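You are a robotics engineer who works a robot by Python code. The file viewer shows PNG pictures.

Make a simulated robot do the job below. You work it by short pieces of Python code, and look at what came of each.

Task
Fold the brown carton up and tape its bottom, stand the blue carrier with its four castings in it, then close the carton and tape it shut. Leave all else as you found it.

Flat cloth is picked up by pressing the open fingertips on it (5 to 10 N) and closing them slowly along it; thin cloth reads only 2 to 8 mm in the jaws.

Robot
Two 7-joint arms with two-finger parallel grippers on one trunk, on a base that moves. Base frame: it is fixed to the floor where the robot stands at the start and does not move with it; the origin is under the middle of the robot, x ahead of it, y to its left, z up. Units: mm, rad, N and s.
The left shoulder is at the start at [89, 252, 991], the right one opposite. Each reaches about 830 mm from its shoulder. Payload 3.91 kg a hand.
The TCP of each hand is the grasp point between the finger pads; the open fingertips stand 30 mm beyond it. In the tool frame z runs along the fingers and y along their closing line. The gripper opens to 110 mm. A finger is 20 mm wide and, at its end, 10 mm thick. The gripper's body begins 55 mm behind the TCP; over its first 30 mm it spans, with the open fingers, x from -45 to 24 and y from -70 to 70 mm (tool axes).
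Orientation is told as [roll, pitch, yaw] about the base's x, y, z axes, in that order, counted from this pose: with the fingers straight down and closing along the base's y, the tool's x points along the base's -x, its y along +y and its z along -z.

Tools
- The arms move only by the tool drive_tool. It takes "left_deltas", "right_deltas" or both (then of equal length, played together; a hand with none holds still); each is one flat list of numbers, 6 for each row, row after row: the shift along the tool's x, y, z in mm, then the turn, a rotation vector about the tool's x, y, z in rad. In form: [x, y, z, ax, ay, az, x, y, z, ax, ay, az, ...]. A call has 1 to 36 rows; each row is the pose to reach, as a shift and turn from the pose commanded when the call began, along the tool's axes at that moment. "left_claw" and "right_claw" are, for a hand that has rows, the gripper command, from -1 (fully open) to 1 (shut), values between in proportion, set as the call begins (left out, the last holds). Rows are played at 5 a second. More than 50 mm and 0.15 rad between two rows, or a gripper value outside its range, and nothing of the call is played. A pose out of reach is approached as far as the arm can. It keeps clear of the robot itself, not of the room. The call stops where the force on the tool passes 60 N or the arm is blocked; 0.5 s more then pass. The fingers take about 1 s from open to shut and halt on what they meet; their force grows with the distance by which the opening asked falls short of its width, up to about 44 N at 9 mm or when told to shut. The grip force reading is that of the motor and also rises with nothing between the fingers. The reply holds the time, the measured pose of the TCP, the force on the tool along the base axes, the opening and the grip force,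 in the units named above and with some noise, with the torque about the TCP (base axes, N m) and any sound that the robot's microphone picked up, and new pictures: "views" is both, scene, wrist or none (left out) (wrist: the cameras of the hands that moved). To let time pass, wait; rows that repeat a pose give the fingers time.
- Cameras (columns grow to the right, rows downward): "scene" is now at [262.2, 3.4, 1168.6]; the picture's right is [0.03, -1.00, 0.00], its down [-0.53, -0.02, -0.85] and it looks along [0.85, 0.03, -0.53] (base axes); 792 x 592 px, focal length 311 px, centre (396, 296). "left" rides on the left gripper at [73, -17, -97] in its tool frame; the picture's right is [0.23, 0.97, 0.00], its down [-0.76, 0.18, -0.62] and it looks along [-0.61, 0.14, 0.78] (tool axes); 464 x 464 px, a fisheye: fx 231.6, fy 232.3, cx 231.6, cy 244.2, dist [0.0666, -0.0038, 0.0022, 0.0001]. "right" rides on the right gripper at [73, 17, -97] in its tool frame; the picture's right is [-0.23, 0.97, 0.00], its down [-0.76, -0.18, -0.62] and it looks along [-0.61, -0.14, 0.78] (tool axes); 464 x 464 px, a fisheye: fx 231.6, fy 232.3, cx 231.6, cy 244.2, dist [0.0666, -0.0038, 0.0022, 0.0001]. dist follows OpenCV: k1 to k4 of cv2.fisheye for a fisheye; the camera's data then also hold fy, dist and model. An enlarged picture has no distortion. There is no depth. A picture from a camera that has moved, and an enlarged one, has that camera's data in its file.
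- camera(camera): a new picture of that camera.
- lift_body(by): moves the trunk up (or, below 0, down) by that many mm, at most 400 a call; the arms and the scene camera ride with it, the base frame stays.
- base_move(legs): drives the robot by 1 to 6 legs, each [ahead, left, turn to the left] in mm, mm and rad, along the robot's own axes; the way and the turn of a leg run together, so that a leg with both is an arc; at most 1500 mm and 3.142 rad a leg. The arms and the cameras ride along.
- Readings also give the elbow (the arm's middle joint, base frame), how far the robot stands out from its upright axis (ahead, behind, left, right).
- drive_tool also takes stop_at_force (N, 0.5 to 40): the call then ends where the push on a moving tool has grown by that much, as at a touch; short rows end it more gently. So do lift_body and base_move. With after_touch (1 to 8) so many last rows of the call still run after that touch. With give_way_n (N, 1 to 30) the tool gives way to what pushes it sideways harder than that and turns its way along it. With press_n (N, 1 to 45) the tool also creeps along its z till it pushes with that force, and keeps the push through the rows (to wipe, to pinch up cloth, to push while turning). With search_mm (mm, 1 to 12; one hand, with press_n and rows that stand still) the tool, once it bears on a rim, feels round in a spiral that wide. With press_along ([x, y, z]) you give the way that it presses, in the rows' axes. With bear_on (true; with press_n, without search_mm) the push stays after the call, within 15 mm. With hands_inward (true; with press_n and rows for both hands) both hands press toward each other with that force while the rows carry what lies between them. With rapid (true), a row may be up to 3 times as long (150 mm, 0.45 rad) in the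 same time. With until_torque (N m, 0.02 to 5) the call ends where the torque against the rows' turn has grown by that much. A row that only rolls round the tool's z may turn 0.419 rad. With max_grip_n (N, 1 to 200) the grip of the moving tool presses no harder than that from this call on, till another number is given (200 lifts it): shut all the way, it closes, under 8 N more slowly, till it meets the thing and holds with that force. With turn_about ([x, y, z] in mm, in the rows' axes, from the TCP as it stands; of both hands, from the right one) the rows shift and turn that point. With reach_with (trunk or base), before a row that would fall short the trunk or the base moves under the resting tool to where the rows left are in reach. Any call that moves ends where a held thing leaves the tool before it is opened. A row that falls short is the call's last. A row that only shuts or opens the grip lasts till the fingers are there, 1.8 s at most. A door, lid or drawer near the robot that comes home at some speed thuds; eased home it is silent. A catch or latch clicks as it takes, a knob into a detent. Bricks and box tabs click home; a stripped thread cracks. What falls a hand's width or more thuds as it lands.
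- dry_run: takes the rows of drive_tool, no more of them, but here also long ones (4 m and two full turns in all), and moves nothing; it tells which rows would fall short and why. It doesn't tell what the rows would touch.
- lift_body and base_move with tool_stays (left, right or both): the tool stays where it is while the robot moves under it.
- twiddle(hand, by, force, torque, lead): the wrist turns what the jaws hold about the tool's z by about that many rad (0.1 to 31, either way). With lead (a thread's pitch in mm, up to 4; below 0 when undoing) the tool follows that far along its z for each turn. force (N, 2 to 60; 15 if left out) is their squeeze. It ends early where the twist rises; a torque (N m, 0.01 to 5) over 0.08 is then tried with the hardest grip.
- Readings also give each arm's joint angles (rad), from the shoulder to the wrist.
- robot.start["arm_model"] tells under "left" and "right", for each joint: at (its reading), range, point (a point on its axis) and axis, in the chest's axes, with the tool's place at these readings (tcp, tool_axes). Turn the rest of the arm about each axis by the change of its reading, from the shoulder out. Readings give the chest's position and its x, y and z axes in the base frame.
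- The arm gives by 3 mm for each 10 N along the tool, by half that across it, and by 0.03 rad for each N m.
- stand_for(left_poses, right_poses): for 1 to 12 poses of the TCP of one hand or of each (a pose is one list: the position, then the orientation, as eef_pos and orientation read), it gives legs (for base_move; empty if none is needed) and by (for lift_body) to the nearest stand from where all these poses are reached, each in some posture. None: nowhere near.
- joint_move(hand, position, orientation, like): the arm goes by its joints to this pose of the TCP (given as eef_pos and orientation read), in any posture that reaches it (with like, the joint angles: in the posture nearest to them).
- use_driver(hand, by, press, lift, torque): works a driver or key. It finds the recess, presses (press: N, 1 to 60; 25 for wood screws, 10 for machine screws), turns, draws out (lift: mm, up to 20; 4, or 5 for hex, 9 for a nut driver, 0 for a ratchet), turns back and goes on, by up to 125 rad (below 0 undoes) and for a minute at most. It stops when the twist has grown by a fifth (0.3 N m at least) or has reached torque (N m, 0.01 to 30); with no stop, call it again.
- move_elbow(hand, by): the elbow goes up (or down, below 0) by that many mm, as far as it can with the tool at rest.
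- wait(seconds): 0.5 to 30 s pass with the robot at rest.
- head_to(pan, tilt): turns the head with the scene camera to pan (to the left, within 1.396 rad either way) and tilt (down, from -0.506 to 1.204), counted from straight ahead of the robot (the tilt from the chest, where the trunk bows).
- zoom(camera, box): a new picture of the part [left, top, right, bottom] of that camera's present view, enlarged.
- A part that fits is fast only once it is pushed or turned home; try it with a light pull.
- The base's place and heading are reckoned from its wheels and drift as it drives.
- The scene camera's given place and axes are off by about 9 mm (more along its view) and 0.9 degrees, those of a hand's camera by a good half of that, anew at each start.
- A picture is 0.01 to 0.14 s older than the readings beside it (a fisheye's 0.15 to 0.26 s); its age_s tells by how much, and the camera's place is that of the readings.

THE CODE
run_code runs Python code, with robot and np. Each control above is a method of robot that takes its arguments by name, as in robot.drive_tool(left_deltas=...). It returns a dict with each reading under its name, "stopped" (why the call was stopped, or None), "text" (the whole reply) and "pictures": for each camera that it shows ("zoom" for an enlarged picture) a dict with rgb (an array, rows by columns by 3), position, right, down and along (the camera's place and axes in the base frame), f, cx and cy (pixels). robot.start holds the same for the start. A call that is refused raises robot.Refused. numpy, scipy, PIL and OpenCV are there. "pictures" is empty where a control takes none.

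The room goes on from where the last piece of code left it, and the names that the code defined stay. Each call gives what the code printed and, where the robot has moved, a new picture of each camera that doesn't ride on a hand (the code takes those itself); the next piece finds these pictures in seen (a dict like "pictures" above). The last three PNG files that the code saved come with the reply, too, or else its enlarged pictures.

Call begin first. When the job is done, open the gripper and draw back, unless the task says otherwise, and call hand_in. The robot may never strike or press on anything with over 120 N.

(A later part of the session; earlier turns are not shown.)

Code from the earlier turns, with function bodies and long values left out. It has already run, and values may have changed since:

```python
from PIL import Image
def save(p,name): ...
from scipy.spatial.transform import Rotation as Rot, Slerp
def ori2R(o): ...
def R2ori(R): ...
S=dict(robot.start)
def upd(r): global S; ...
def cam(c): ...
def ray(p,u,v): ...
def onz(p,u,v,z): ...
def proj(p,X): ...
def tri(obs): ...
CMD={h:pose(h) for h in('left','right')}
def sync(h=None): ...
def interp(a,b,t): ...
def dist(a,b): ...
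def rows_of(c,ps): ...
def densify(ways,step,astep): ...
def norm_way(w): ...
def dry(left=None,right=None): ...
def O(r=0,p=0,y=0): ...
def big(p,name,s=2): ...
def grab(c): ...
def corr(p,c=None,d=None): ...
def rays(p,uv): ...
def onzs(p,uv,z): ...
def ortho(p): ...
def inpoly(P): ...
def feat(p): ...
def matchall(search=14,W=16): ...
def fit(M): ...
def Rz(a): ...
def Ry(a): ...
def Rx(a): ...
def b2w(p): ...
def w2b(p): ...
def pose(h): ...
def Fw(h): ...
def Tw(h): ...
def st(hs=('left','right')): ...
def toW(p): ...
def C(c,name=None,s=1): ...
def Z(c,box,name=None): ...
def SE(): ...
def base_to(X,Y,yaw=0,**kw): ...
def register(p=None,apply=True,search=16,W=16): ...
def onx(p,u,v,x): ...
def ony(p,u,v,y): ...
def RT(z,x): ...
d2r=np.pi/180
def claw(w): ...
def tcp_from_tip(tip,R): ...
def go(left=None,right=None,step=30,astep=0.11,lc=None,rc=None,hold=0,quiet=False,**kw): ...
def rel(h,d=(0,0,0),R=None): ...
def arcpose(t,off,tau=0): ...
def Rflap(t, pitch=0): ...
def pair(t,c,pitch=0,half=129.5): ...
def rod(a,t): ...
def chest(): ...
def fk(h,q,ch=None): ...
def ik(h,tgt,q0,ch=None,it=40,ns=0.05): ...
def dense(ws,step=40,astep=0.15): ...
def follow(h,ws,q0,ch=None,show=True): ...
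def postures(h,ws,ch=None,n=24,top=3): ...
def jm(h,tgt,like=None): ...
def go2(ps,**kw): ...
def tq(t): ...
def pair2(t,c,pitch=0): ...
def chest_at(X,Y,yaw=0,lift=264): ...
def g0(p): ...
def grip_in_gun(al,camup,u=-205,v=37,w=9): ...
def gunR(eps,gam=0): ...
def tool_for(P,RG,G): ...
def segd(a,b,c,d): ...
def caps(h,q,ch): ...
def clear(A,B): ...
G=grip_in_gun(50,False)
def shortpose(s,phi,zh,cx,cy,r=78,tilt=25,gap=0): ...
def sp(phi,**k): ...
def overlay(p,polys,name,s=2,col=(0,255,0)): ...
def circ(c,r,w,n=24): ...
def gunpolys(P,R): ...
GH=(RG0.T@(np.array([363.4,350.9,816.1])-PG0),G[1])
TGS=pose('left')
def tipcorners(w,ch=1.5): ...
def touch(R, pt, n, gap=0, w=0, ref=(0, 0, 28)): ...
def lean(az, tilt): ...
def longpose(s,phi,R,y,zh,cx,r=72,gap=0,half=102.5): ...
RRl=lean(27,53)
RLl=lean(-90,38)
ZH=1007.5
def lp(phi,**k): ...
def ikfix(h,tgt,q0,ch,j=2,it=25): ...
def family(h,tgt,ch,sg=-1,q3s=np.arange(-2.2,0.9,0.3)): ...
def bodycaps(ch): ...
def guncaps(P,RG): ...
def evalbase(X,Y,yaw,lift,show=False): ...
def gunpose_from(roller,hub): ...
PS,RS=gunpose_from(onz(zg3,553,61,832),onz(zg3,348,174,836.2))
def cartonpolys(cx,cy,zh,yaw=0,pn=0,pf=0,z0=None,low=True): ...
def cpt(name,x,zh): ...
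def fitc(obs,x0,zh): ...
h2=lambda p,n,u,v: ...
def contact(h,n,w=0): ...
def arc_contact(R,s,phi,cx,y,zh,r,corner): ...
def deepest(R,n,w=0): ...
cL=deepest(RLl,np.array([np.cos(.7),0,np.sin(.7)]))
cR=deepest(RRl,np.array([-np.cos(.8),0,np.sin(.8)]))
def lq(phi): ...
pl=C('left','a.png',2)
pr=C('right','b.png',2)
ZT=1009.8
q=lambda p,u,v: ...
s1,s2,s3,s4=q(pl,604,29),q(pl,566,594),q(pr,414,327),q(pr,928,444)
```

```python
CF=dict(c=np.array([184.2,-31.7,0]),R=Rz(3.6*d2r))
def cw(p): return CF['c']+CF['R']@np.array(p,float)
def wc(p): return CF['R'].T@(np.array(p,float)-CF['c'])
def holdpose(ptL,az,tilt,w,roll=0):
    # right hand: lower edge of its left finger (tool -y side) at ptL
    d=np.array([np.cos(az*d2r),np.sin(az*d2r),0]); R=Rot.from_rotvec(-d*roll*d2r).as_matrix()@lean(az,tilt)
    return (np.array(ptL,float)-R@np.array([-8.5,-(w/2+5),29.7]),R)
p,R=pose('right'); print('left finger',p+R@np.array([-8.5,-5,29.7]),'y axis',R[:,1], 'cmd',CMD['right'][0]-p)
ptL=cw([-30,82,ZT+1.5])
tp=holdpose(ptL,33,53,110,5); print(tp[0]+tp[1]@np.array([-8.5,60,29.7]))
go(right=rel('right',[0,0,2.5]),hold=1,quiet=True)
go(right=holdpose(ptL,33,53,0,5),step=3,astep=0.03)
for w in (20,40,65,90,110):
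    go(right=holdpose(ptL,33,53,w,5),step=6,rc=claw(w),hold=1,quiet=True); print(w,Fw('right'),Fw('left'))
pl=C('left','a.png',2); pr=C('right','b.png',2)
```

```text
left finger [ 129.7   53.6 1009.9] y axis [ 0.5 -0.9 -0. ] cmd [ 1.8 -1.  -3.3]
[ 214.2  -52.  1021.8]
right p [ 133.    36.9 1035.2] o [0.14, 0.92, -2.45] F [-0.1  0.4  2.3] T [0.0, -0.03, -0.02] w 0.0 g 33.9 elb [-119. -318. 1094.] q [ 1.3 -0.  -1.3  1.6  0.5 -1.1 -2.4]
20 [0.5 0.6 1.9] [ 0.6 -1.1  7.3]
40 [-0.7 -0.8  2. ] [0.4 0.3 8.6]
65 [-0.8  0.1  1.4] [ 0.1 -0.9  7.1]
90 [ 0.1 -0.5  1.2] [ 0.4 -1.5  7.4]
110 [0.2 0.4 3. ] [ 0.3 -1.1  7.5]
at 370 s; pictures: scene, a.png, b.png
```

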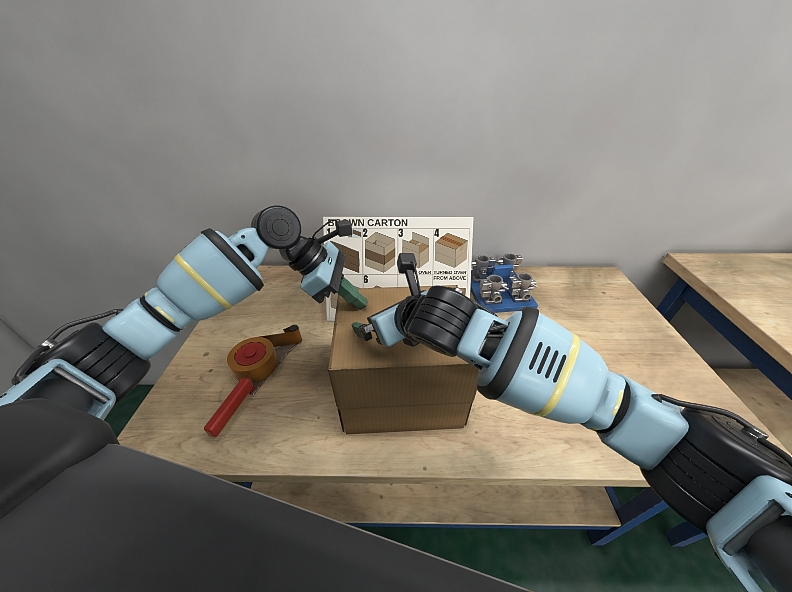

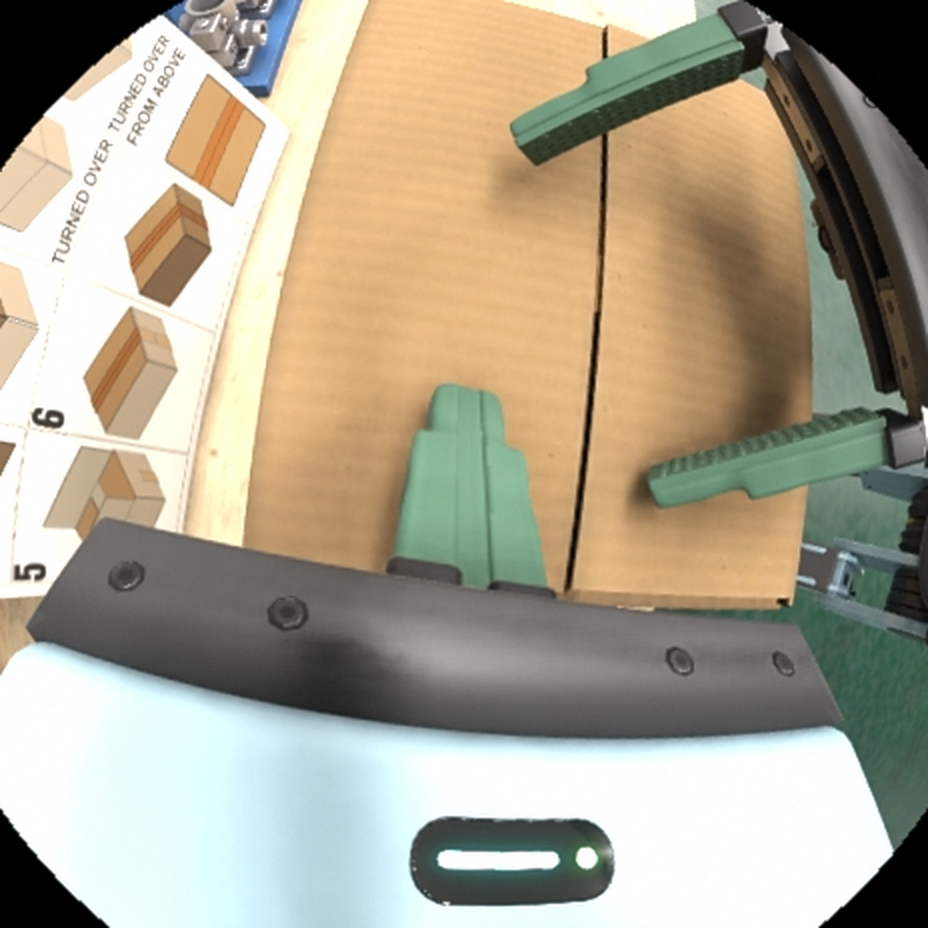

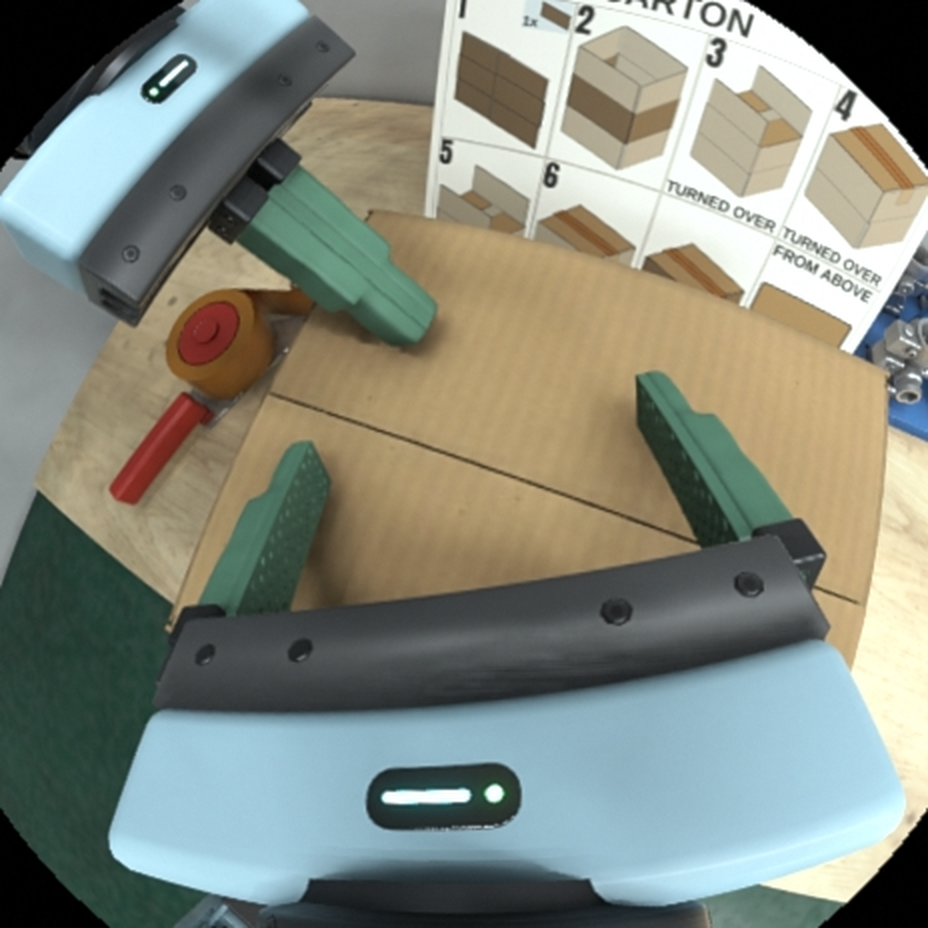

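```python
go(right=holdpose(ptL+[0,0,-2],33,53,110,0),step=3,astep=0.02,hold=2)
def bear(h,n,dirw=(0,0,-1),hold=6):
    d=CMD[h][1].T@np.array(dirw,float)
    return go(**{h:rel(h)},hold=hold,press_n=n,press_along=[float(x) for x in d],bear_on=True)
r=bear('right',14); print(r['text'].split('head pan')[1])
go(left=[rel('left',[0,0,8]),rel('left',[0,15,30])],step=4); st(['right'])
go(left=rel('left',[-20,130,60]),step=15); st(['right'])
pr=C('right','b.png',2)
```

```text
right p [ 169.2  -10.4 1035.3] o [0.0, 0.92, -2.56] F [ 0.4 -0.7  2.6] T [0.14, 0.03, 0.0] w 109.9 g 0.1 elb [-122. -350. 1095.] q [ 1.3  0.1 -1.3  1.6  0.6 -1.  -2.5]
right p [ 168.1  -10.7 1034. ] o [0.0, 0.94, -2.56] F [ 0.2 -0.2 12.6] T [0.28, -0.09, 0.0] w 109.9 g 0.1 elb [-126. -350. 1093.] q [ 1.3  0.1 -1.3  1.6  0.6 -1.  -2.5]
, tilt: [0.279, 0.698]
  off left 3.7 0.007
left p [ 219.3   75.5 1061.9] o [-0.0, 0.66, 1.57] F [ 0.3 -0.6 -0.2] T [0.04, 0.0, -0.01] w 0.3 g 33.7 elb [  -8.  376. 1121.] q [ 1.2  0.8 -0.8  1.5  1.6 -1.4  2.4]
right p [ 168.5  -11.2 1033.5] o [0.0, 0.94, -2.56] F [-0.3 -0.1 14.1] T [0.33, -0.16, -0.01] w 109.9 g 0.0 elb [-124. -347. 1092.] q [ 1.3  0.1 -1.3  1.6  0.6 -1.  -2.5]
  off left 3.7 0.0
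left p [ 201.7  208.  1123. ] o [-0.0, 0.66, 1.57] F [-0.   0.5 -0.2] T [0.01, -0.03, -0.01] w 0.3 g 34.4 elb [ -54.  452. 1162.] q [ 1.2  1.1 -0.6  1.6  1.8 -1.6  2.3]
right p [ 168.5  -11.2 1033.5] o [0.0, 0.94, -2.56] F [-0.5 -0.4 15.5] T [0.27, -0.11, -0.04] w 109.9 g 0.1 elb [-124. -347. 1092.] q [ 1.3  0.1 -1.3  1.6  0.6 -1.  -2.5]
at 380 s; pictures: scene, b.png
```

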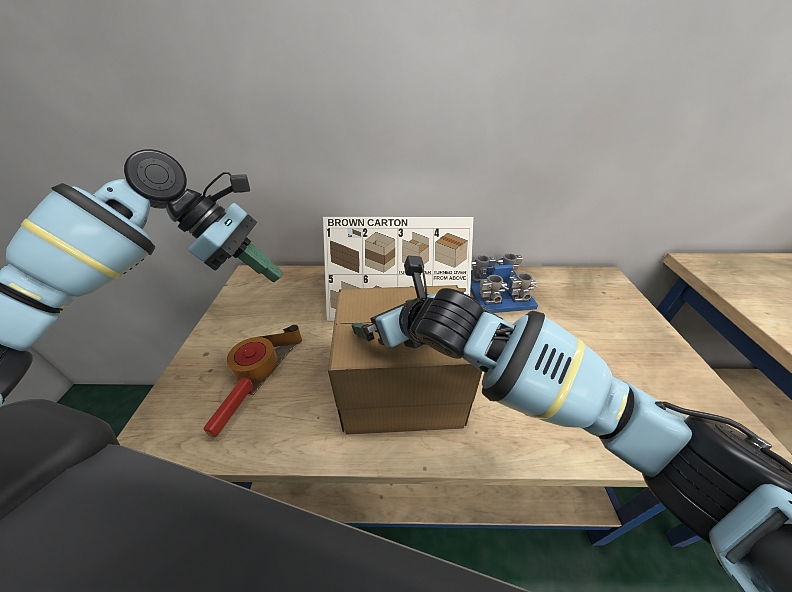

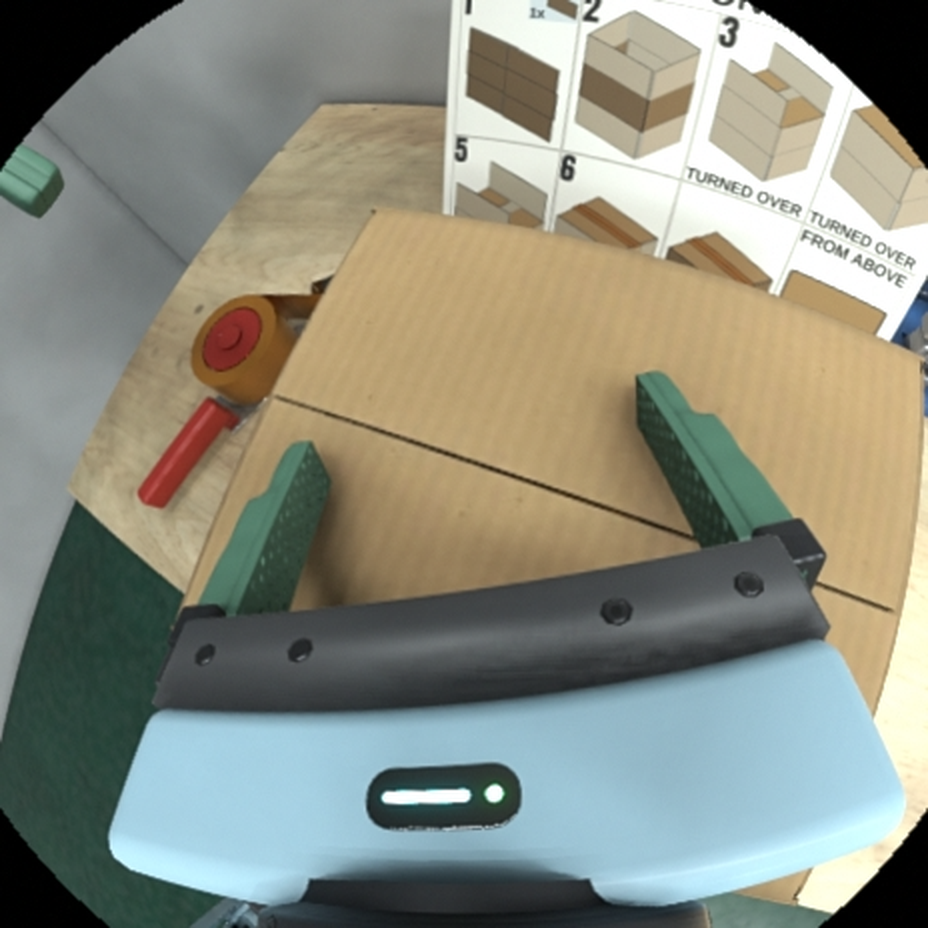

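```python
def pickgun(P,Rg):
    global GH
    T=tool_for(P,Rg,G)
    go(left=(T[0]+[0,0,30]-10*T[1][:,2],T[1]),step=12,lc=claw(50),hold=1,quiet=True)
    go(left=T,step=5,hold=2)
    go(left=rel('left'),lc=1,hold=8,quiet=True)
    p,R=pose('left'); GH=(Rg.T@(p-P),G[1]); GH[0][1]=36.5; print('GH',GH[0])
    a=C('left')['rgb']
    for i in range(3): go(left=rel('left',[0,0,4]),hold=2,quiet=True)
    go(left=rel('left',[0,0,30]),step=6,hold=1)
    Image.fromarray(np.hstack([a,C('left')['rgb']])).save('a.png')
T=tool_for(PS,RS,G); print(T[0]-TGS[0])
w=[([150,330,1050],interp(CMD['left'],T,0.6)[1]),(T[0]+[-15,5,110],T[1])]
dry(left=w+[T]); go(left=w,lc=claw(50))
pickgun(PS,RS); st(['right'])
```

```text
[-4.5  4.9  0.9]
every row is in reach
  off left 3.8 0.007
left p [124.7 342.9 925.2] o [-0.01, -0.69, -0.24] F [ 0.3 -0.7 -0.4] T [-0.0, -0.02, 0.01] w 49.9 g 0.1 elb [-181.  531. 1254.] q [ 0.6  1.7 -1.1  2.1  0.5 -0.5  1.2]
left p [142.6 342.1 815.9] o [0.0, -0.7, -0.25] F [-0.6  0.  -0.8] T [-0.02, 0.0, -0.02] w 49.9 g 0.0 elb [-154.  516. 1166.] q [ 0.5  1.4 -1.1  1.8  0.2 -0.4  1.3]
GH [-204.8   36.5   10. ]
left p [141.9 342.  858.7] o [0.0, -0.7, -0.25] F [ 0.5 -0.1 -3.5] T [-0.01, 0.34, 0.01] w 21.8 g 43.8 elb [-163.  525. 1199.] q [ 0.6  1.5 -1.1  1.9  0.3 -0.5  1.3]
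right p [ 168.5  -11.3 1033.5] o [0.0, 0.94, -2.56] F [-0.3  0.7 15.5] T [0.28, -0.14, 0.02] w 109.9 g 0.0 elb [-124. -353. 1093.] q [ 1.3  0.1 -1.3  1.6  0.6 -1.  -2.5]
at 397 s; pictures: scene, a.png
```

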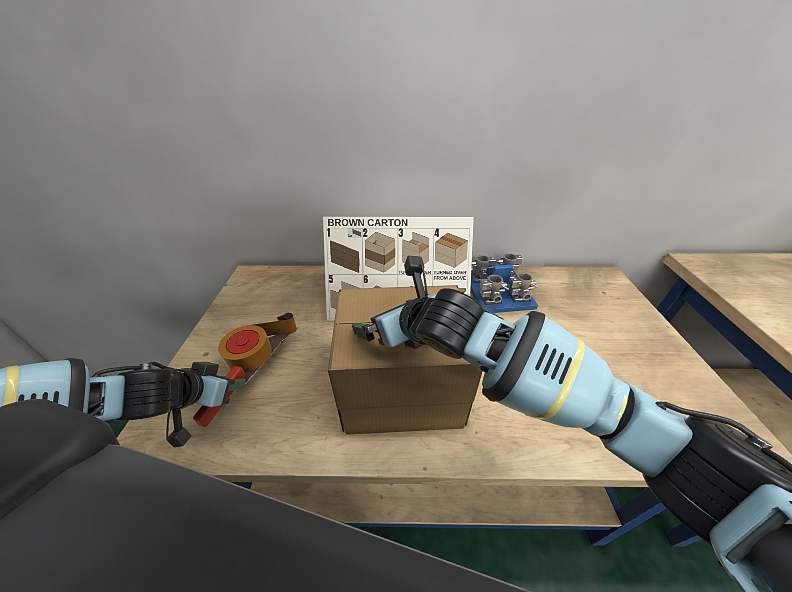

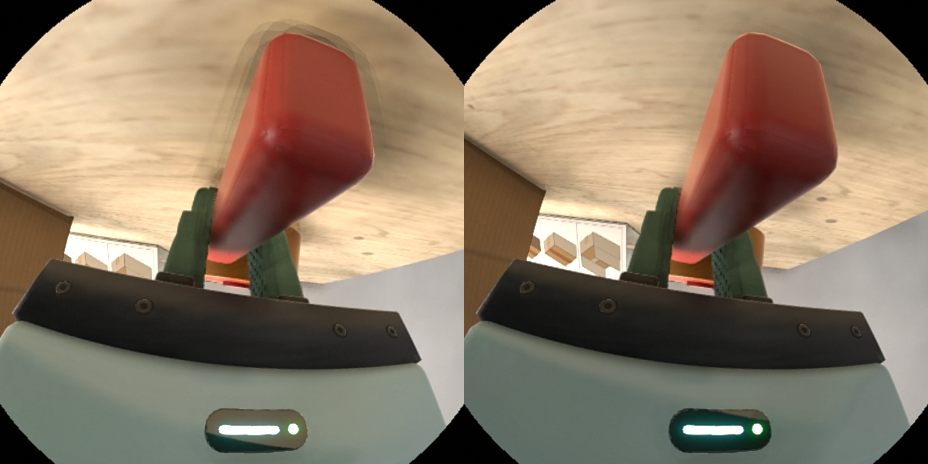

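```python
def gp(p,e): return tool_for(cw(p),CF['R']@gunR(e),GH)
def gun_now():
    p,R=pose('left'); RG=R@GH[1].T; return p-RG@GH[0],RG
def chk(ws):
    ps,idx=dense([CMD['left']]+norm_way(ws)); q=np.array(S['left_joint angles']); ch=chest(); RC=caps('right',S['right_joint angles'],ch); B=bodycaps(ch); k=0; worst=(999,); wb=(999,)
    for i,t in enumerate(ps):
        q,d,a,pts=ik('left',t,q,ch,it=15); c=caps('left',q,ch); RG=t[1]@GH[1].T; g=guncaps(t[0]-RG@GH[0],RG)
        worst=min(worst,clear({**c,**g},RC)); wb=min(wb,clear({n:v for n,v in c.items() if n!='up'},B))
        if i in idx[1:]: print(q,round(d),worst,wb); worst=(999,); wb=(999,)
w=[tool_for([330,270,1050],Rz(-0.4),GH),gp([40,200,1100],45),gp([60,60,1080],65),gp([60,-120,1080],85),gp([30,-185,1060],90),gp([0,-185,1030],92),gp([0,-170,ZT-50],92),gp([0,-143,ZT-50],92),gp([0,-143,ZT],92),gp([0,-105,ZT+12],90)]
chk(w); dry(left=w)
```

```text
[ 0.5  2.  -0.8  2.   1.7 -0.3  0.1] 0 (250, 'nose', 'fing') (285, 'fore', 'chest')
[ 0.8  1.9 -0.4  2.1  1.6 -0.6 -1.9] 0 (115, 'nose', 'fing') (269, 'fore', 'chest')
[-0.3  2.3  0.8  2.   1.3 -0.9 -1.3] 0 (34, 'nose', 'fing') (245, 'fore', 'chest')
[-1.1  2.5  1.7  1.5  0.9 -1.7 -1.6] 244 (22, 'roll', 'cam') (241, 'fore', 'chest')
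[-1.1  2.5  1.6  1.5  1.  -1.8 -1.4] 351 (70, 'nose', 'body') (257, 'fore', 'chest')
[-1.1  2.5  1.6  1.6  1.  -1.9 -1.3] 359 (84, 'nose', 'body') (254, 'fore', 'chest')
[-1.1  2.5  1.5  1.7  0.9 -1.8 -1.2] 338 (59, 'wr', 'cam') (249, 'fore', 'chest')
[-1.1  2.5  1.5  1.7  0.9 -1.8 -1.3] 303 (52, 'wr', 'cam') (247, 'fore', 'chest')
[-1.1  2.5  1.6  1.7  1.  -1.9 -1.3] 305 (52, 'nose', 'body') (248, 'fore', 'chest')
[-1.1  2.5  1.6  1.7  1.  -1.8 -1.4] 240 (17, 'nose', 'body') (246, 'fore', 'chest')
every row is in reach
at 397 s; pictures: scene
```

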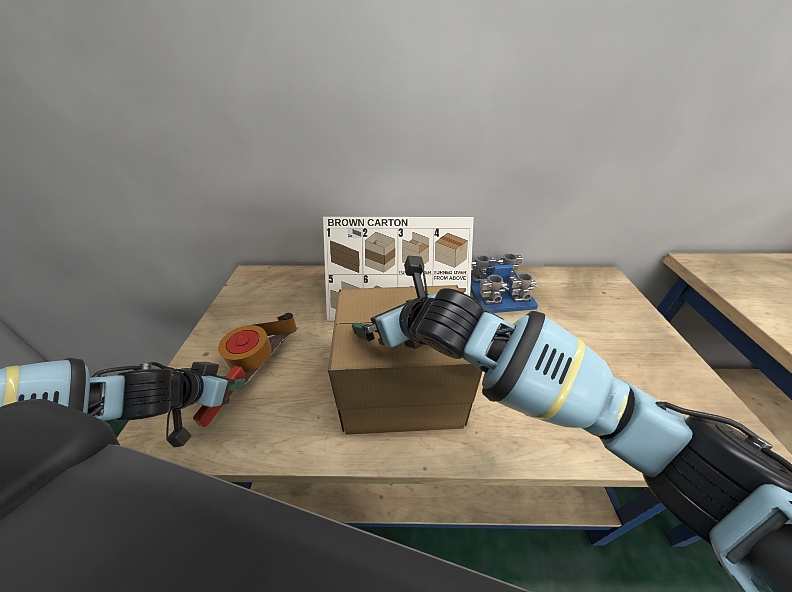

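```python
r=upd(robot.move_elbow(hand='left',by=-130)); upd(robot.wait(seconds=0.5)); sync('left'); st()
w=[tool_for([370,250,1000],Rz(-0.4),GH),gp([60,190,1090],50),gp([70,60,1100],65),gp([70,-120,1100],85),gp([40,-185,1070],90),gp([0,-185,1030],92),gp([0,-170,ZT-50],92),gp([0,-143,ZT-50],92),gp([0,-143,ZT],92),gp([0,-105,ZT+12],90)]
chk(w); dry(left=w)
go(left=w[:2],step=15,astep=0.06); st(['right'])
```

```text
left p [142.7 342.1 859.3] o [0.0, -0.7, -0.25] F [ 0.4  0.9 -3.9] T [-0.01, 0.36, 0.04] w 21.8 g 43.8 elb [-244.  508. 1077.] q [-0.2  1.1  0.1  1.9  0.7 -0.7  0.4]
right p [ 168.7  -11.5 1033.6] o [0.0, 0.94, -2.56] F [-0.1 -0.4 13.3] T [0.28, -0.13, -0.02] w 109.9 g 0.1 elb [-124. -353. 1093.] q [ 1.3  0.1 -1.3  1.6  0.6 -1.  -2.5]
[-0.2  1.3  0.4  1.9  1.3 -0.9  0.1] 0 (258, 'nose', 'fing') (275, 'fore', 'chest')
[ 0.   1.6  0.6  2.   1.4 -0.9 -1.8] 0 (100, 'nose', 'fing') (274, 'fore', 'chest')
[-0.3  2.3  0.8  1.9  1.3 -0.9 -1.4] 0 (57, 'nose', 'fing') (255, 'fore', 'chest')
[-0.9  2.5  1.4  1.5  1.1 -1.6 -1.5] 254 (40, 'roll', 'cam') (245, 'fore', 'head')
[-1.   2.5  1.6  1.5  1.  -1.8 -1.4] 353 (79, 'nose', 'body') (257, 'fore', 'chest')
[-1.1  2.5  1.6  1.6  1.  -1.9 -1.3] 357 (83, 'nose', 'body') (254, 'fore', 'chest')
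[-1.1  2.5  1.5  1.7  0.9 -1.8 -1.2] 336 (59, 'wr', 'cam') (249, 'fore', 'chest')
[-1.1  2.5  1.5  1.7  0.9 -1.8 -1.3] 301 (52, 'wr', 'cam') (247, 'fore', 'chest')
[-1.1  2.5  1.6  1.7  1.  -1.9 -1.3] 303 (51, 'nose', 'body') (248, 'fore', 'chest')
[-1.1  2.5  1.6  1.7  1.  -1.8 -1.4] 238 (17, 'nose', 'body') (246, 'fore', 'chest')
left hand would fall short: row 5 (row 5: the arm would meet the robot's body; short by 6.0 mm and 0.0 rad; another posture of the arm reaches the last pose; with reach_with the robot looks for a place from which the rows are in reach)
left p [ 216.7  264.6 1270.1] o [0.92, 0.63, -2.42] F [ 0.4 -0.5 -4.7] T [0.28, 0.08, -0.03] w 21.8 g 44.3 elb [-153.  524. 1261.] q [-0.2  1.6  0.8  2.   1.4 -0.9 -1.8]
right p [ 168.6  -11.6 1033.6] o [0.0, 0.94, -2.56] F [-0.1  0.2 13.9] T [0.25, -0.13, 0.01] w 109.9 g 0.0 elb [-124. -353. 1093.] q [ 1.3  0.1 -1.3  1.6  0.6 -1.  -2.5]
at 411 s; pictures: scene
```

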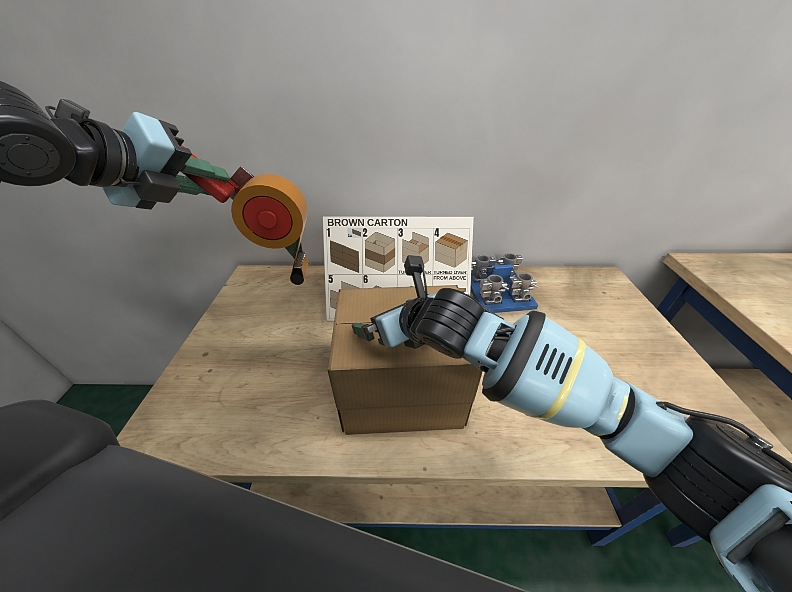

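```python
dry(left=w[2:])
q0=np.array(S['left_joint angles'])
for q,m in family('left',CMD['left'],chest()):
    dev=max(np.linalg.norm(fk('left',q0+(q-q0)*t)[0]-CMD['left'][0]) for t in np.linspace(0,1,11))
    print(q,round(m,2),fk('left',q)[2][3].round(),round(dev))
P,RG=gun_now(); sc=C('scene'); uv=proj(sc,P)[0]
zs=Z('scene',[uv[0]-100,uv[1]-115,uv[0]+70,uv[1]+20]); overlay(zs,gunpolys(P,RG),'a.png',1)
pr=C('right'); overlay(pr,gunpolys(P,RG),'b.png')
```

```text
left hand would fall short: row 2, 3, 4, 5, 6, 7, 8 (row 2: joint 2 at its end (1 is at the shoulder); short by 145.0 mm and 0.209 rad; another posture of the arm reaches the last pose; with reach_with the robot looks for a place from which the rows are in reach)
[ 2.8  1.5 -2.2  2.   1.4 -0.9 -1.9] 0.14 [-155.  523. 1259.] 20
[ 2.5  1.5 -1.9  2.   1.4 -0.9 -1.9] 0.43 [-153.  523. 1255.] 21
[ 2.2  1.5 -1.6  2.   1.4 -0.9 -1.9] 0.47 [-152.  523. 1252.] 20
[ 1.9  1.5 -1.3  2.   1.4 -1.  -1.9] 0.47 [-150.  522. 1249.] 20
[ 1.7  1.5 -1.   2.   1.4 -1.  -1.9] 0.47 [-149.  522. 1245.] 19
[ 1.4  1.5 -0.7  2.   1.3 -1.  -1.9] 0.47 [-146.  521. 1239.] 19
[ 1.1  1.5 -0.4  2.   1.3 -1.  -1.9] 0.47 [-141.  519. 1228.] 21
[ 0.9  1.4 -0.1  2.   1.3 -1.2 -1.9] 0.47 [-124.  507. 1193.] 32
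[ 0.3  1.7  0.2  2.   1.4 -0.8 -1.8] 0.47 [-168.  524. 1294.] 7
[ 0.1  1.6  0.5  2.   1.4 -0.9 -1.8] 0.47 [-159.  524. 1271.] 3
[-0.2  1.6  0.8  2.   1.4 -0.9 -1.8] 0.47 [-156.  524. 1262.] 3
at 411 s; pictures: scene, a.png, b.png
```

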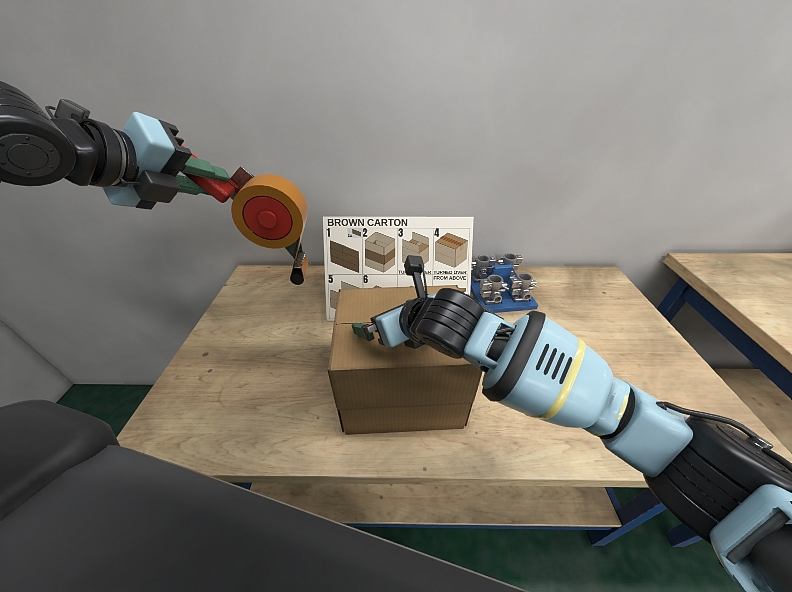

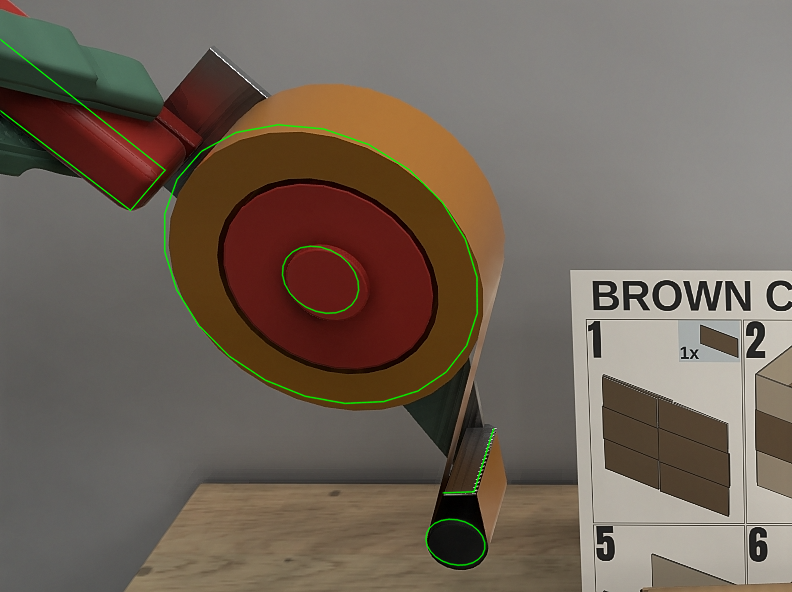

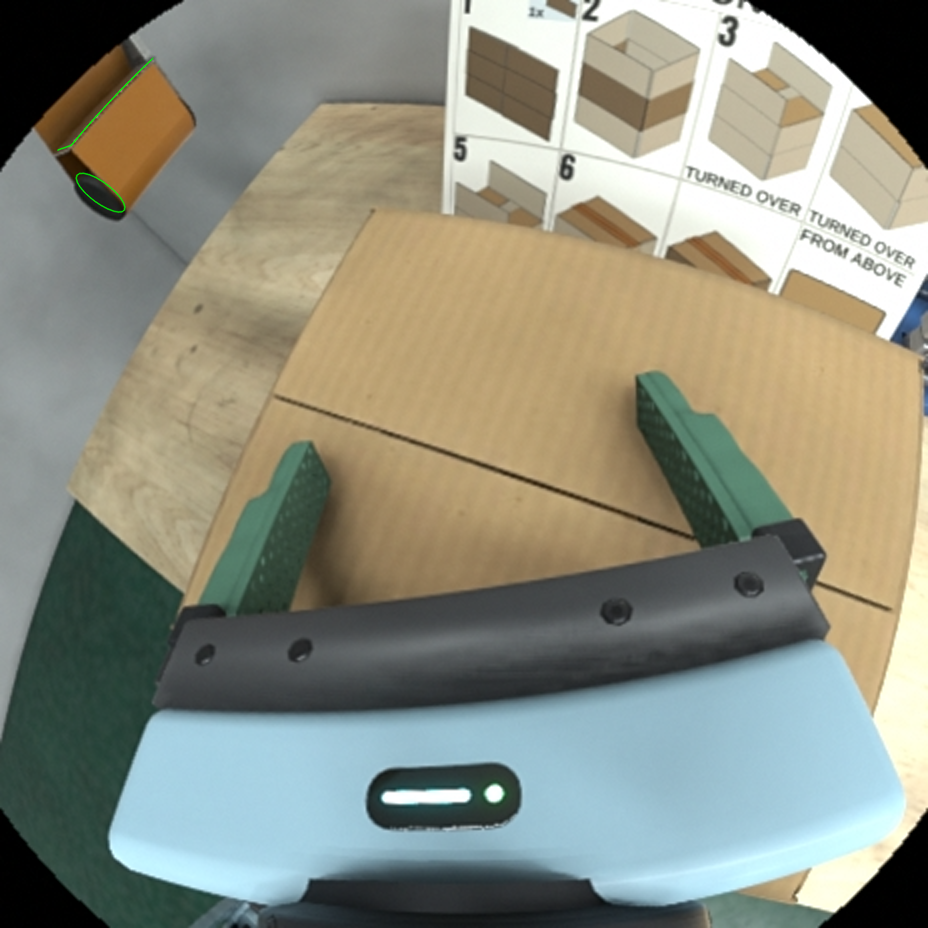

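```python
X,e=tri([(zs,458,546),(pr,101/2,198/2)]); d=RG.T@(X-P)-[0,0,24.5]; print(d,e)
GH=(GH[0]-d,GH[1])
jm('left',CMD['left'],[1.5,1.5,-0.85,2.0,1.35,-1.0,-1.9]); st(['right'])
w=[gp([70,60,1100],65),gp([65,-100,1100],82),gp([40,-175,1060],88),gp([0,-175,1030],90),gp([0,-170,ZT-50],92),gp([0,-143,ZT-50],92),gp([0,-143,ZT],92),gp([0,-105,ZT+12],90)]
chk(w); dry(left=w)
```

```text
[1.8 0.2 1.6] [0.3, 0.3]
left p [ 216.6  264.4 1271.1] o [0.92, 0.63, -2.43] F [-0.3  0.2 -3.8] T [0.28, 0.02, -0.01] w 21.8 g 44.4 elb [-151.  525. 1254.] q [-0.8  1.6  1.5  2.   1.4 -0.9 -1.9]
right p [ 168.1  -10.8 1034.5] o [0.0, 0.94, -2.56] F [-0.3  0.4 15.1] T [0.25, -0.14, -0.01] w 109.9 g 0.0 elb [-126. -351. 1090.] q [ 1.3  0.1 -1.3  1.6  0.6 -1.  -2.5]
[-0.4  2.3  1.   1.9  1.3 -1.  -1.4] 0 (56, 'nose', 'fing') (258, 'fore', 'chest')
[-1.1  2.5  1.7  1.5  1.  -1.7 -1.6] 203 (39, 'roll', 'cam') (247, 'fore', 'head')
[-1.   2.5  1.5  1.5  1.  -1.7 -1.4] 332 (68, 'nose', 'body') (257, 'fore', 'chest')
[-1.1  2.5  1.6  1.6  1.  -1.8 -1.3] 334 (76, 'nose', 'body') (253, 'fore', 'chest')
[-1.1  2.5  1.5  1.6  0.9 -1.8 -1.3] 340 (61, 'wr', 'cam') (250, 'fore', 'chest')
[-1.1  2.5  1.5  1.7  0.9 -1.8 -1.3] 305 (55, 'wr', 'cam') (248, 'fore', 'chest')
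[-1.1  2.5  1.6  1.6  1.  -1.8 -1.4] 306 (54, 'nose', 'body') (249, 'fore', 'chest')
[-1.1  2.5  1.6  1.7  1.  -1.8 -1.4] 242 (19, 'nose', 'body') (247, 'fore', 'chest')
left hand would fall short: row 2, 3, 4, 5, 6, 7, 8 (row 2: joint 2 at its end (1 is at the shoulder); short by 114.0 mm and 0.157 rad; another posture of the arm reaches the last pose; with reach_with the robot looks for a place from which the rows are in reach)
at 416 s; pictures: scene
```

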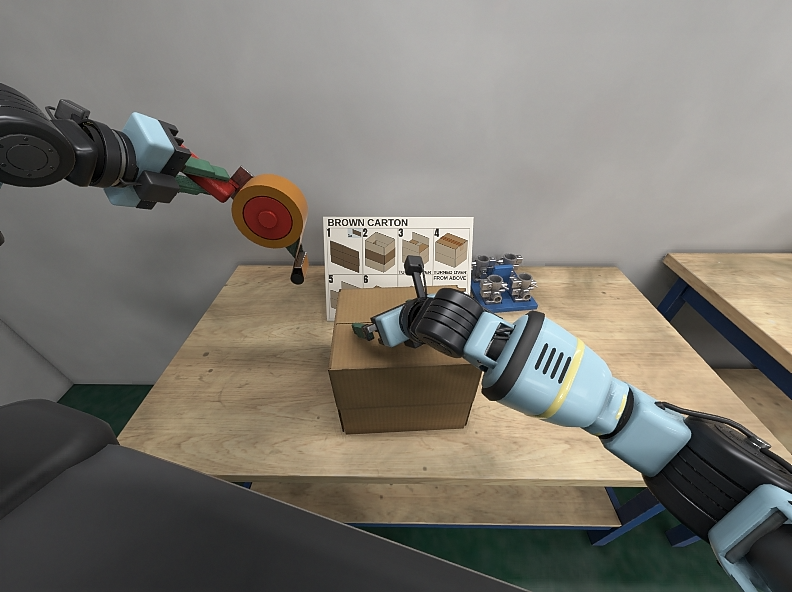

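```python
q0=np.array(S['left_joint angles']); ch=chest()
for tgt in (gp([70,120,1130],62),gp([80,170,1130],65),gp([110,200,1100],60)):
    print('target')
    for q,m in family('left',tgt,ch):
        path=[fk('left',q0+(q-q0)*t)[:2] for t in np.linspace(0,1,11)]
        rl=np.array([wc(p-R@GH[1].T@GH[0]) for p,R in path])
        print(q,round(m,2),fk('left',q)[2][3].round(),'roller min y',rl[:,1].min().round(),'min z',rl[:,2].min().round(),'max x',rl[:,0].max().round())
```

```text
target
[ 2.8  1.  -2.2  1.9  1.4 -1.  -1.6] 0.16 [ -95.  450. 1387.] roller min y 29.0 min z 1078.0 max x 70.0
[ 2.6  1.1 -1.9  1.9  1.3 -1.1 -1.7] 0.39 [ -77.  454. 1353.] roller min y 65.0 min z 1076.0 max x 70.0
[ 2.3  1.1 -1.6  1.9  1.3 -1.2 -1.7] 0.6 [ -60.  452. 1324.] roller min y 94.0 min z 1075.0 max x 70.0
[ 2.1  1.1 -1.3  1.9  1.2 -1.3 -1.7] 0.6 [ -45.  446. 1295.] roller min y 110.0 min z 1071.0 max x 70.0
[ 1.9  1.1 -1.   1.9  1.1 -1.5 -1.8] 0.55 [ -28.  434. 1264.] roller min y 120.0 min z 1066.0 max x 70.0
[ 1.7  1.  -0.7  1.9  1.  -1.6 -1.9] 0.41 [  -9.  411. 1228.] roller min y 120.0 min z 1056.0 max x 72.0
[ 1.5  0.8 -0.4  1.9  0.9 -1.8 -2. ] 0.22 [  14.  366. 1184.] roller min y 120.0 min z 1035.0 max x 75.0
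target
[ 2.8  1.1 -2.2  1.9  1.4 -1.  -1.8] 0.14 [-104.  466. 1372.] roller min y 76.0 min z 1073.0 max x 80.0
[ 2.6  1.2 -1.9  1.9  1.4 -1.1 -1.8] 0.37 [ -88.  468. 1342.] roller min y 112.0 min z 1074.0 max x 80.0
[ 2.4  1.2 -1.6  1.9  1.3 -1.2 -1.9] 0.61 [ -74.  466. 1316.] roller min y 138.0 min z 1073.0 max x 80.0
[ 2.1  1.2 -1.3  1.9  1.2 -1.3 -1.9] 0.64 [ -59.  461. 1292.] roller min y 157.0 min z 1072.0 max x 80.0
[ 1.9  1.1 -1.   1.9  1.2 -1.4 -1.9] 0.56 [ -44.  451. 1265.] roller min y 169.0 min z 1069.0 max x 80.0
[ 1.7  1.  -0.7  1.9  1.1 -1.6 -2. ] 0.43 [ -25.  432. 1233.] roller min y 170.0 min z 1062.0 max x 80.0
[ 1.5  0.9 -0.4  1.9  0.9 -1.8 -2.1] 0.26 [  -1.  394. 1193.] roller min y 170.0 min z 1046.0 max x 81.0
target
[ 2.7  1.2 -2.2  1.8  1.4 -0.9 -1.9] 0.22 [-112.  489. 1330.] roller min y 130.0 min z 1066.0 max x 110.0
[ 2.5  1.3 -1.9  1.8  1.4 -1.  -1.9] 0.46 [-102.  490. 1307.] roller min y 158.0 min z 1068.0 max x 110.0
[ 2.3  1.3 -1.6  1.8  1.3 -1.1 -2. ] 0.69 [ -94.  489. 1287.] roller min y 178.0 min z 1069.0 max x 110.0
[ 2.   1.3 -1.3  1.8  1.3 -1.1 -2. ] 0.69 [ -85.  486. 1268.] roller min y 190.0 min z 1070.0 max x 110.0
[ 1.8  1.3 -1.   1.8  1.2 -1.2 -2. ] 0.69 [ -75.  480. 1247.] roller min y 190.0 min z 1069.0 max x 110.0
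[ 1.5  1.2 -0.7  1.8  1.2 -1.3 -2. ] 0.69 [ -62.  469. 1221.] roller min y 190.0 min z 1066.0 max x 110.0
[ 1.3  1.1 -0.4  1.8  1.1 -1.5 -2.1] 0.54 [ -42.  445. 1185.] roller min y 190.0 min z 1059.0 max x 110.0
[ 1.2  0.8 -0.1  1.8  0.9 -1.7 -2.3] 0.32 [ -12.  391. 1140.] roller min y 190.0 min z 1038.0 max x 110.0
[ 1.3  0.5  0.2  1.8  0.5 -1.9 -2.6] 0.07 [  20.  290. 1111.] roller min y 190.0 min z 999.0 max x 112.0
at 416 s; pictures: none, as the robot has not moved
```

```python
jm('left',gp([80,170,1130],65),[1.9,1.1,-1.0,1.9,1.2,-1.4,-1.9]); st(['right'])
w=[gp([70,60,1100],68),gp([65,-100,1100],82),gp([40,-175,1060],88),gp([0,-175,1030],90),gp([0,-170,ZT-50],92),gp([0,-143,ZT-50],92),gp([0,-143,ZT],92),gp([0,-105,ZT+12],90)]
chk(w); dry(left=w)
```

```text
Traceback (most recent call last):
  File "code75", line 2, in <module>
    jm('left',gp([80,170,1130],65),[1.9,1.1,-1.0,1.9,1.2,-1.4,-1.9]); st(['right'])
    ~~^^^^^^^^^^^^^^^^^^^^^^^^^^^^^^^^^^^^^^^^^^^^^^^^^^^^^^^^^^^^^^
  File "code32", line 10, in jm
    r=upd(robot.joint_move(**a)); upd(robot.wait(seconds=0.5)); sync(); st([h])
          ~~~~~~~~~~~~~~~~^^^^^
Refused: it found no way there; nothing moved
at 416 s; pictures: scene
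```

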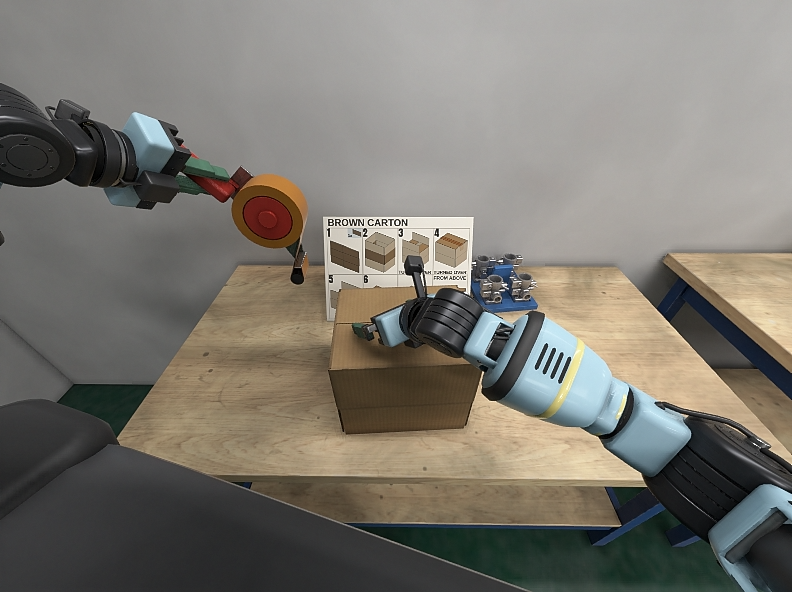

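```python
r=upd(robot.move_elbow(hand='left',by=-90)); upd(robot.wait(seconds=0.5)); sync('left'); st()
w=[gp([80,170,1100],62),gp([70,60,1100],68),gp([65,-100,1100],82),gp([40,-175,1060],88),gp([0,-175,1030],90),gp([0,-170,ZT-50],92),gp([0,-143,ZT-50],92),gp([0,-143,ZT],92),gp([0,-105,ZT+12],90)]
chk(w); dry(left=w)
```

```text
left p [ 215.8  264.6 1270.9] o [0.92, 0.63, -2.43] F [ 0.2  0.3 -3.3] T [0.31, 0.01, 0.0] w 21.8 g 44.1 elb [-153.  524. 1255.] q [-0.8  1.6  1.5  2.   1.4 -0.9 -1.9]
right p [ 168.1  -10.8 1034.4] o [0.0, 0.94, -2.56] F [ 0.1  0.4 13.6] T [0.25, -0.13, 0.04] w 109.9 g 0.1 elb [-126. -351. 1090.] q [ 1.3  0.1 -1.3  1.6  0.6 -1.  -2.5]
[-0.4  1.9  1.   1.9  1.3 -1.  -1.8] 0 (124, 'nose', 'fing') (282, 'fore', 'chest')
[-0.5  2.3  1.   1.9  1.3 -1.  -1.5] 0 (53, 'roll', 'cam') (257, 'fore', 'chest')
[-1.1  2.5  1.8  1.5  1.  -1.7 -1.6] 203 (39, 'roll', 'cam') (245, 'fore', 'head')
[-1.   2.5  1.5  1.5  1.  -1.7 -1.4] 332 (69, 'nose', 'body') (257, 'fore', 'chest')
[-1.1  2.5  1.6  1.6  1.  -1.8 -1.3] 334 (76, 'nose', 'body') (253, 'fore', 'chest')
[-1.1  2.5  1.5  1.6  0.9 -1.8 -1.3] 340 (62, 'wr', 'cam') (250, 'fore', 'chest')
[-1.1  2.5  1.5  1.7  0.9 -1.8 -1.3] 304 (55, 'wr', 'cam') (248, 'fore', 'chest')
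[-1.1  2.5  1.6  1.6  1.  -1.8 -1.4] 306 (53, 'nose', 'body') (249, 'fore', 'chest')
[-1.1  2.5  1.6  1.7  1.  -1.8 -1.4] 242 (19, 'nose', 'body') (247, 'fore', 'chest')
left hand would fall short: row 3, 4, 5, 6, 7, 8, 9 (row 3: joint 2 at its end (1 is at the shoulder); short by 115.0 mm and 0.14 rad; another posture of the arm reaches the last pose; with reach_with the robot looks for a place from which the rows are in reach)
at 417 s; pictures: scene
```

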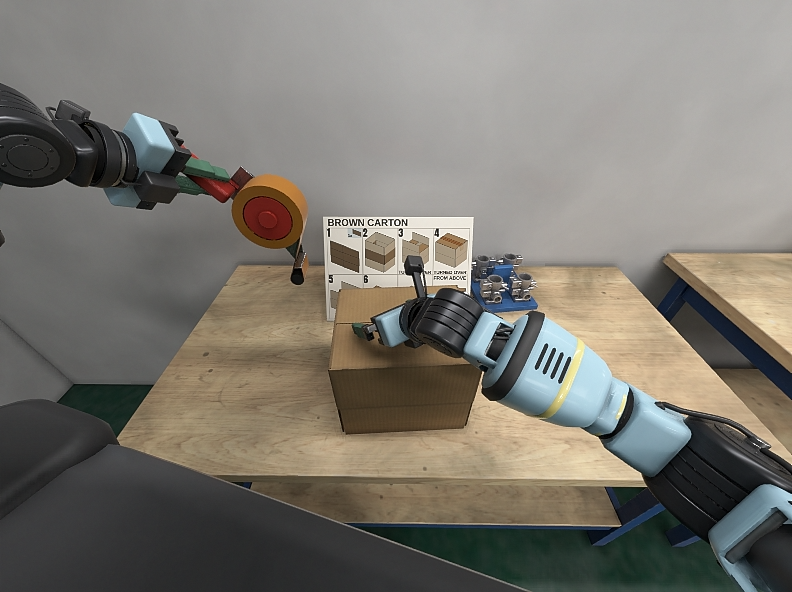

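```python
q0=np.array(S['left_joint angles']); ch=chest(); done=False
for tgt in (gp([110,210,1100],60),gp([130,230,1050],55),gp([90,240,1020],50),gp([140,200,1000],60)):
    fam=[f for f in family('left',tgt,ch) if -0.5<f[0][2]<-0.3]
    if not fam: continue
    q=fam[0][0]
    rl=np.array([wc(p-R@GH[1].T@GH[0]) for p,R in [fk('left',q0+(q-q0)*t)[:2] for t in np.linspace(0,1,11)]])
    print(q,rl[:,1].min(),rl[:,2].min(),rl[:,0].max())
    if rl[:,1].min()<175 or rl[:,0].max()>165: continue
    try:
        jm('left',tgt,q); done=True; break
    except robot.Refused as e: print('refused',e)
st(['right'])
```

```text
[ 1.3  1.1 -0.4  1.8  1.1 -1.4 -2.1] 189.7379967241523 1061.84325558333 109.99967090893425
refused it found no way there; nothing moved
[ 1.1  1.3 -0.4  1.8  1.2 -1.1 -2.2] 189.7379967241523 1046.2843225158279 130.00209116650643
left p [ 286.4  293.5 1238.5] o [0.83, 0.68, -2.47] F [-0.6 -0.5 -4.4] T [0.29, 0.09, -0.02] w 21.8 g 43.8 elb [ -94.  488. 1183.] q [ 1.1  1.3 -0.4  1.8  1.2 -1.1 -2.2]
right p [ 168.   -10.9 1034.5] o [0.0, 0.94, -2.56] F [ 0.1 -0.6 13.6] T [0.21, -0.15, 0.05] w 109.9 g 0.2 elb [-123. -350. 1090.] q [ 1.3  0.1 -1.3  1.6  0.6 -1.  -2.5]
at 423 s; pictures: scene
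```

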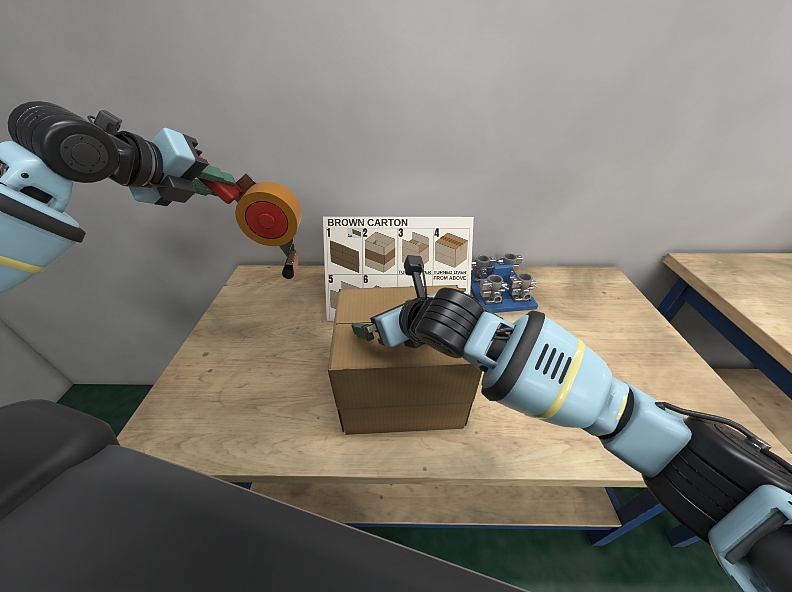

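```python
w=[gp([90,150,1100],62),gp([70,60,1100],68),gp([65,-100,1100],82),gp([40,-175,1060],88),gp([0,-175,1030],90),gp([0,-170,ZT-50],92),gp([0,-143,ZT-50],92),gp([0,-143,ZT],92),gp([0,-105,ZT+12],90)]
chk(w); dry(left=w+[gp([0,0,ZT+12],60),gp([0,131,ZT+12],30),gp([0,143,ZT-55],25),gp([0,150,ZT-60],60)])
```

```text
[ 1.6  1.1 -0.8  1.9  1.1 -1.4 -1.9] 0 (115, 'nose', 'fing') (277, 'fore', 'chest')
[ 1.9  0.8 -1.1  1.9  1.  -1.5 -1.7] 0 (53, 'roll', 'cam') (254, 'fore', 'chest')
[ 2.2  0.2 -1.6  1.3  1.1 -1.5 -1.7] 0 (37, 'roll', 'cam') (214, 'fore', 'chest')
[ 2.1 -0.2 -1.6  0.9  1.  -1.5 -1.7] 0 (66, 'nose', 'body') (168, 'fore', 'chest')
[ 2.1 -0.2 -1.6  1.1  1.  -1.6 -1.6] 0 (74, 'nose', 'body') (167, 'fore', 'chest')
[ 2.  -0.2 -1.7  1.1  1.  -1.6 -1.5] 0 (26, 'fore', 'fore') (164, 'fore', 'chest')
[ 2.  -0.1 -1.7  1.3  1.  -1.6 -1.5] 0 (27, 'fore', 'fore') (177, 'fore', 'chest')
[ 2.1 -0.1 -1.7  1.2  1.  -1.6 -1.5] 0 (49, 'fore', 'fore') (177, 'fore', 'chest')
[ 2.2  0.1 -1.7  1.4  1.1 -1.6 -1.5] 0 (17, 'nose', 'body') (189, 'fore', 'chest')
every row is in reach
at 423 s; pictures: scene
```

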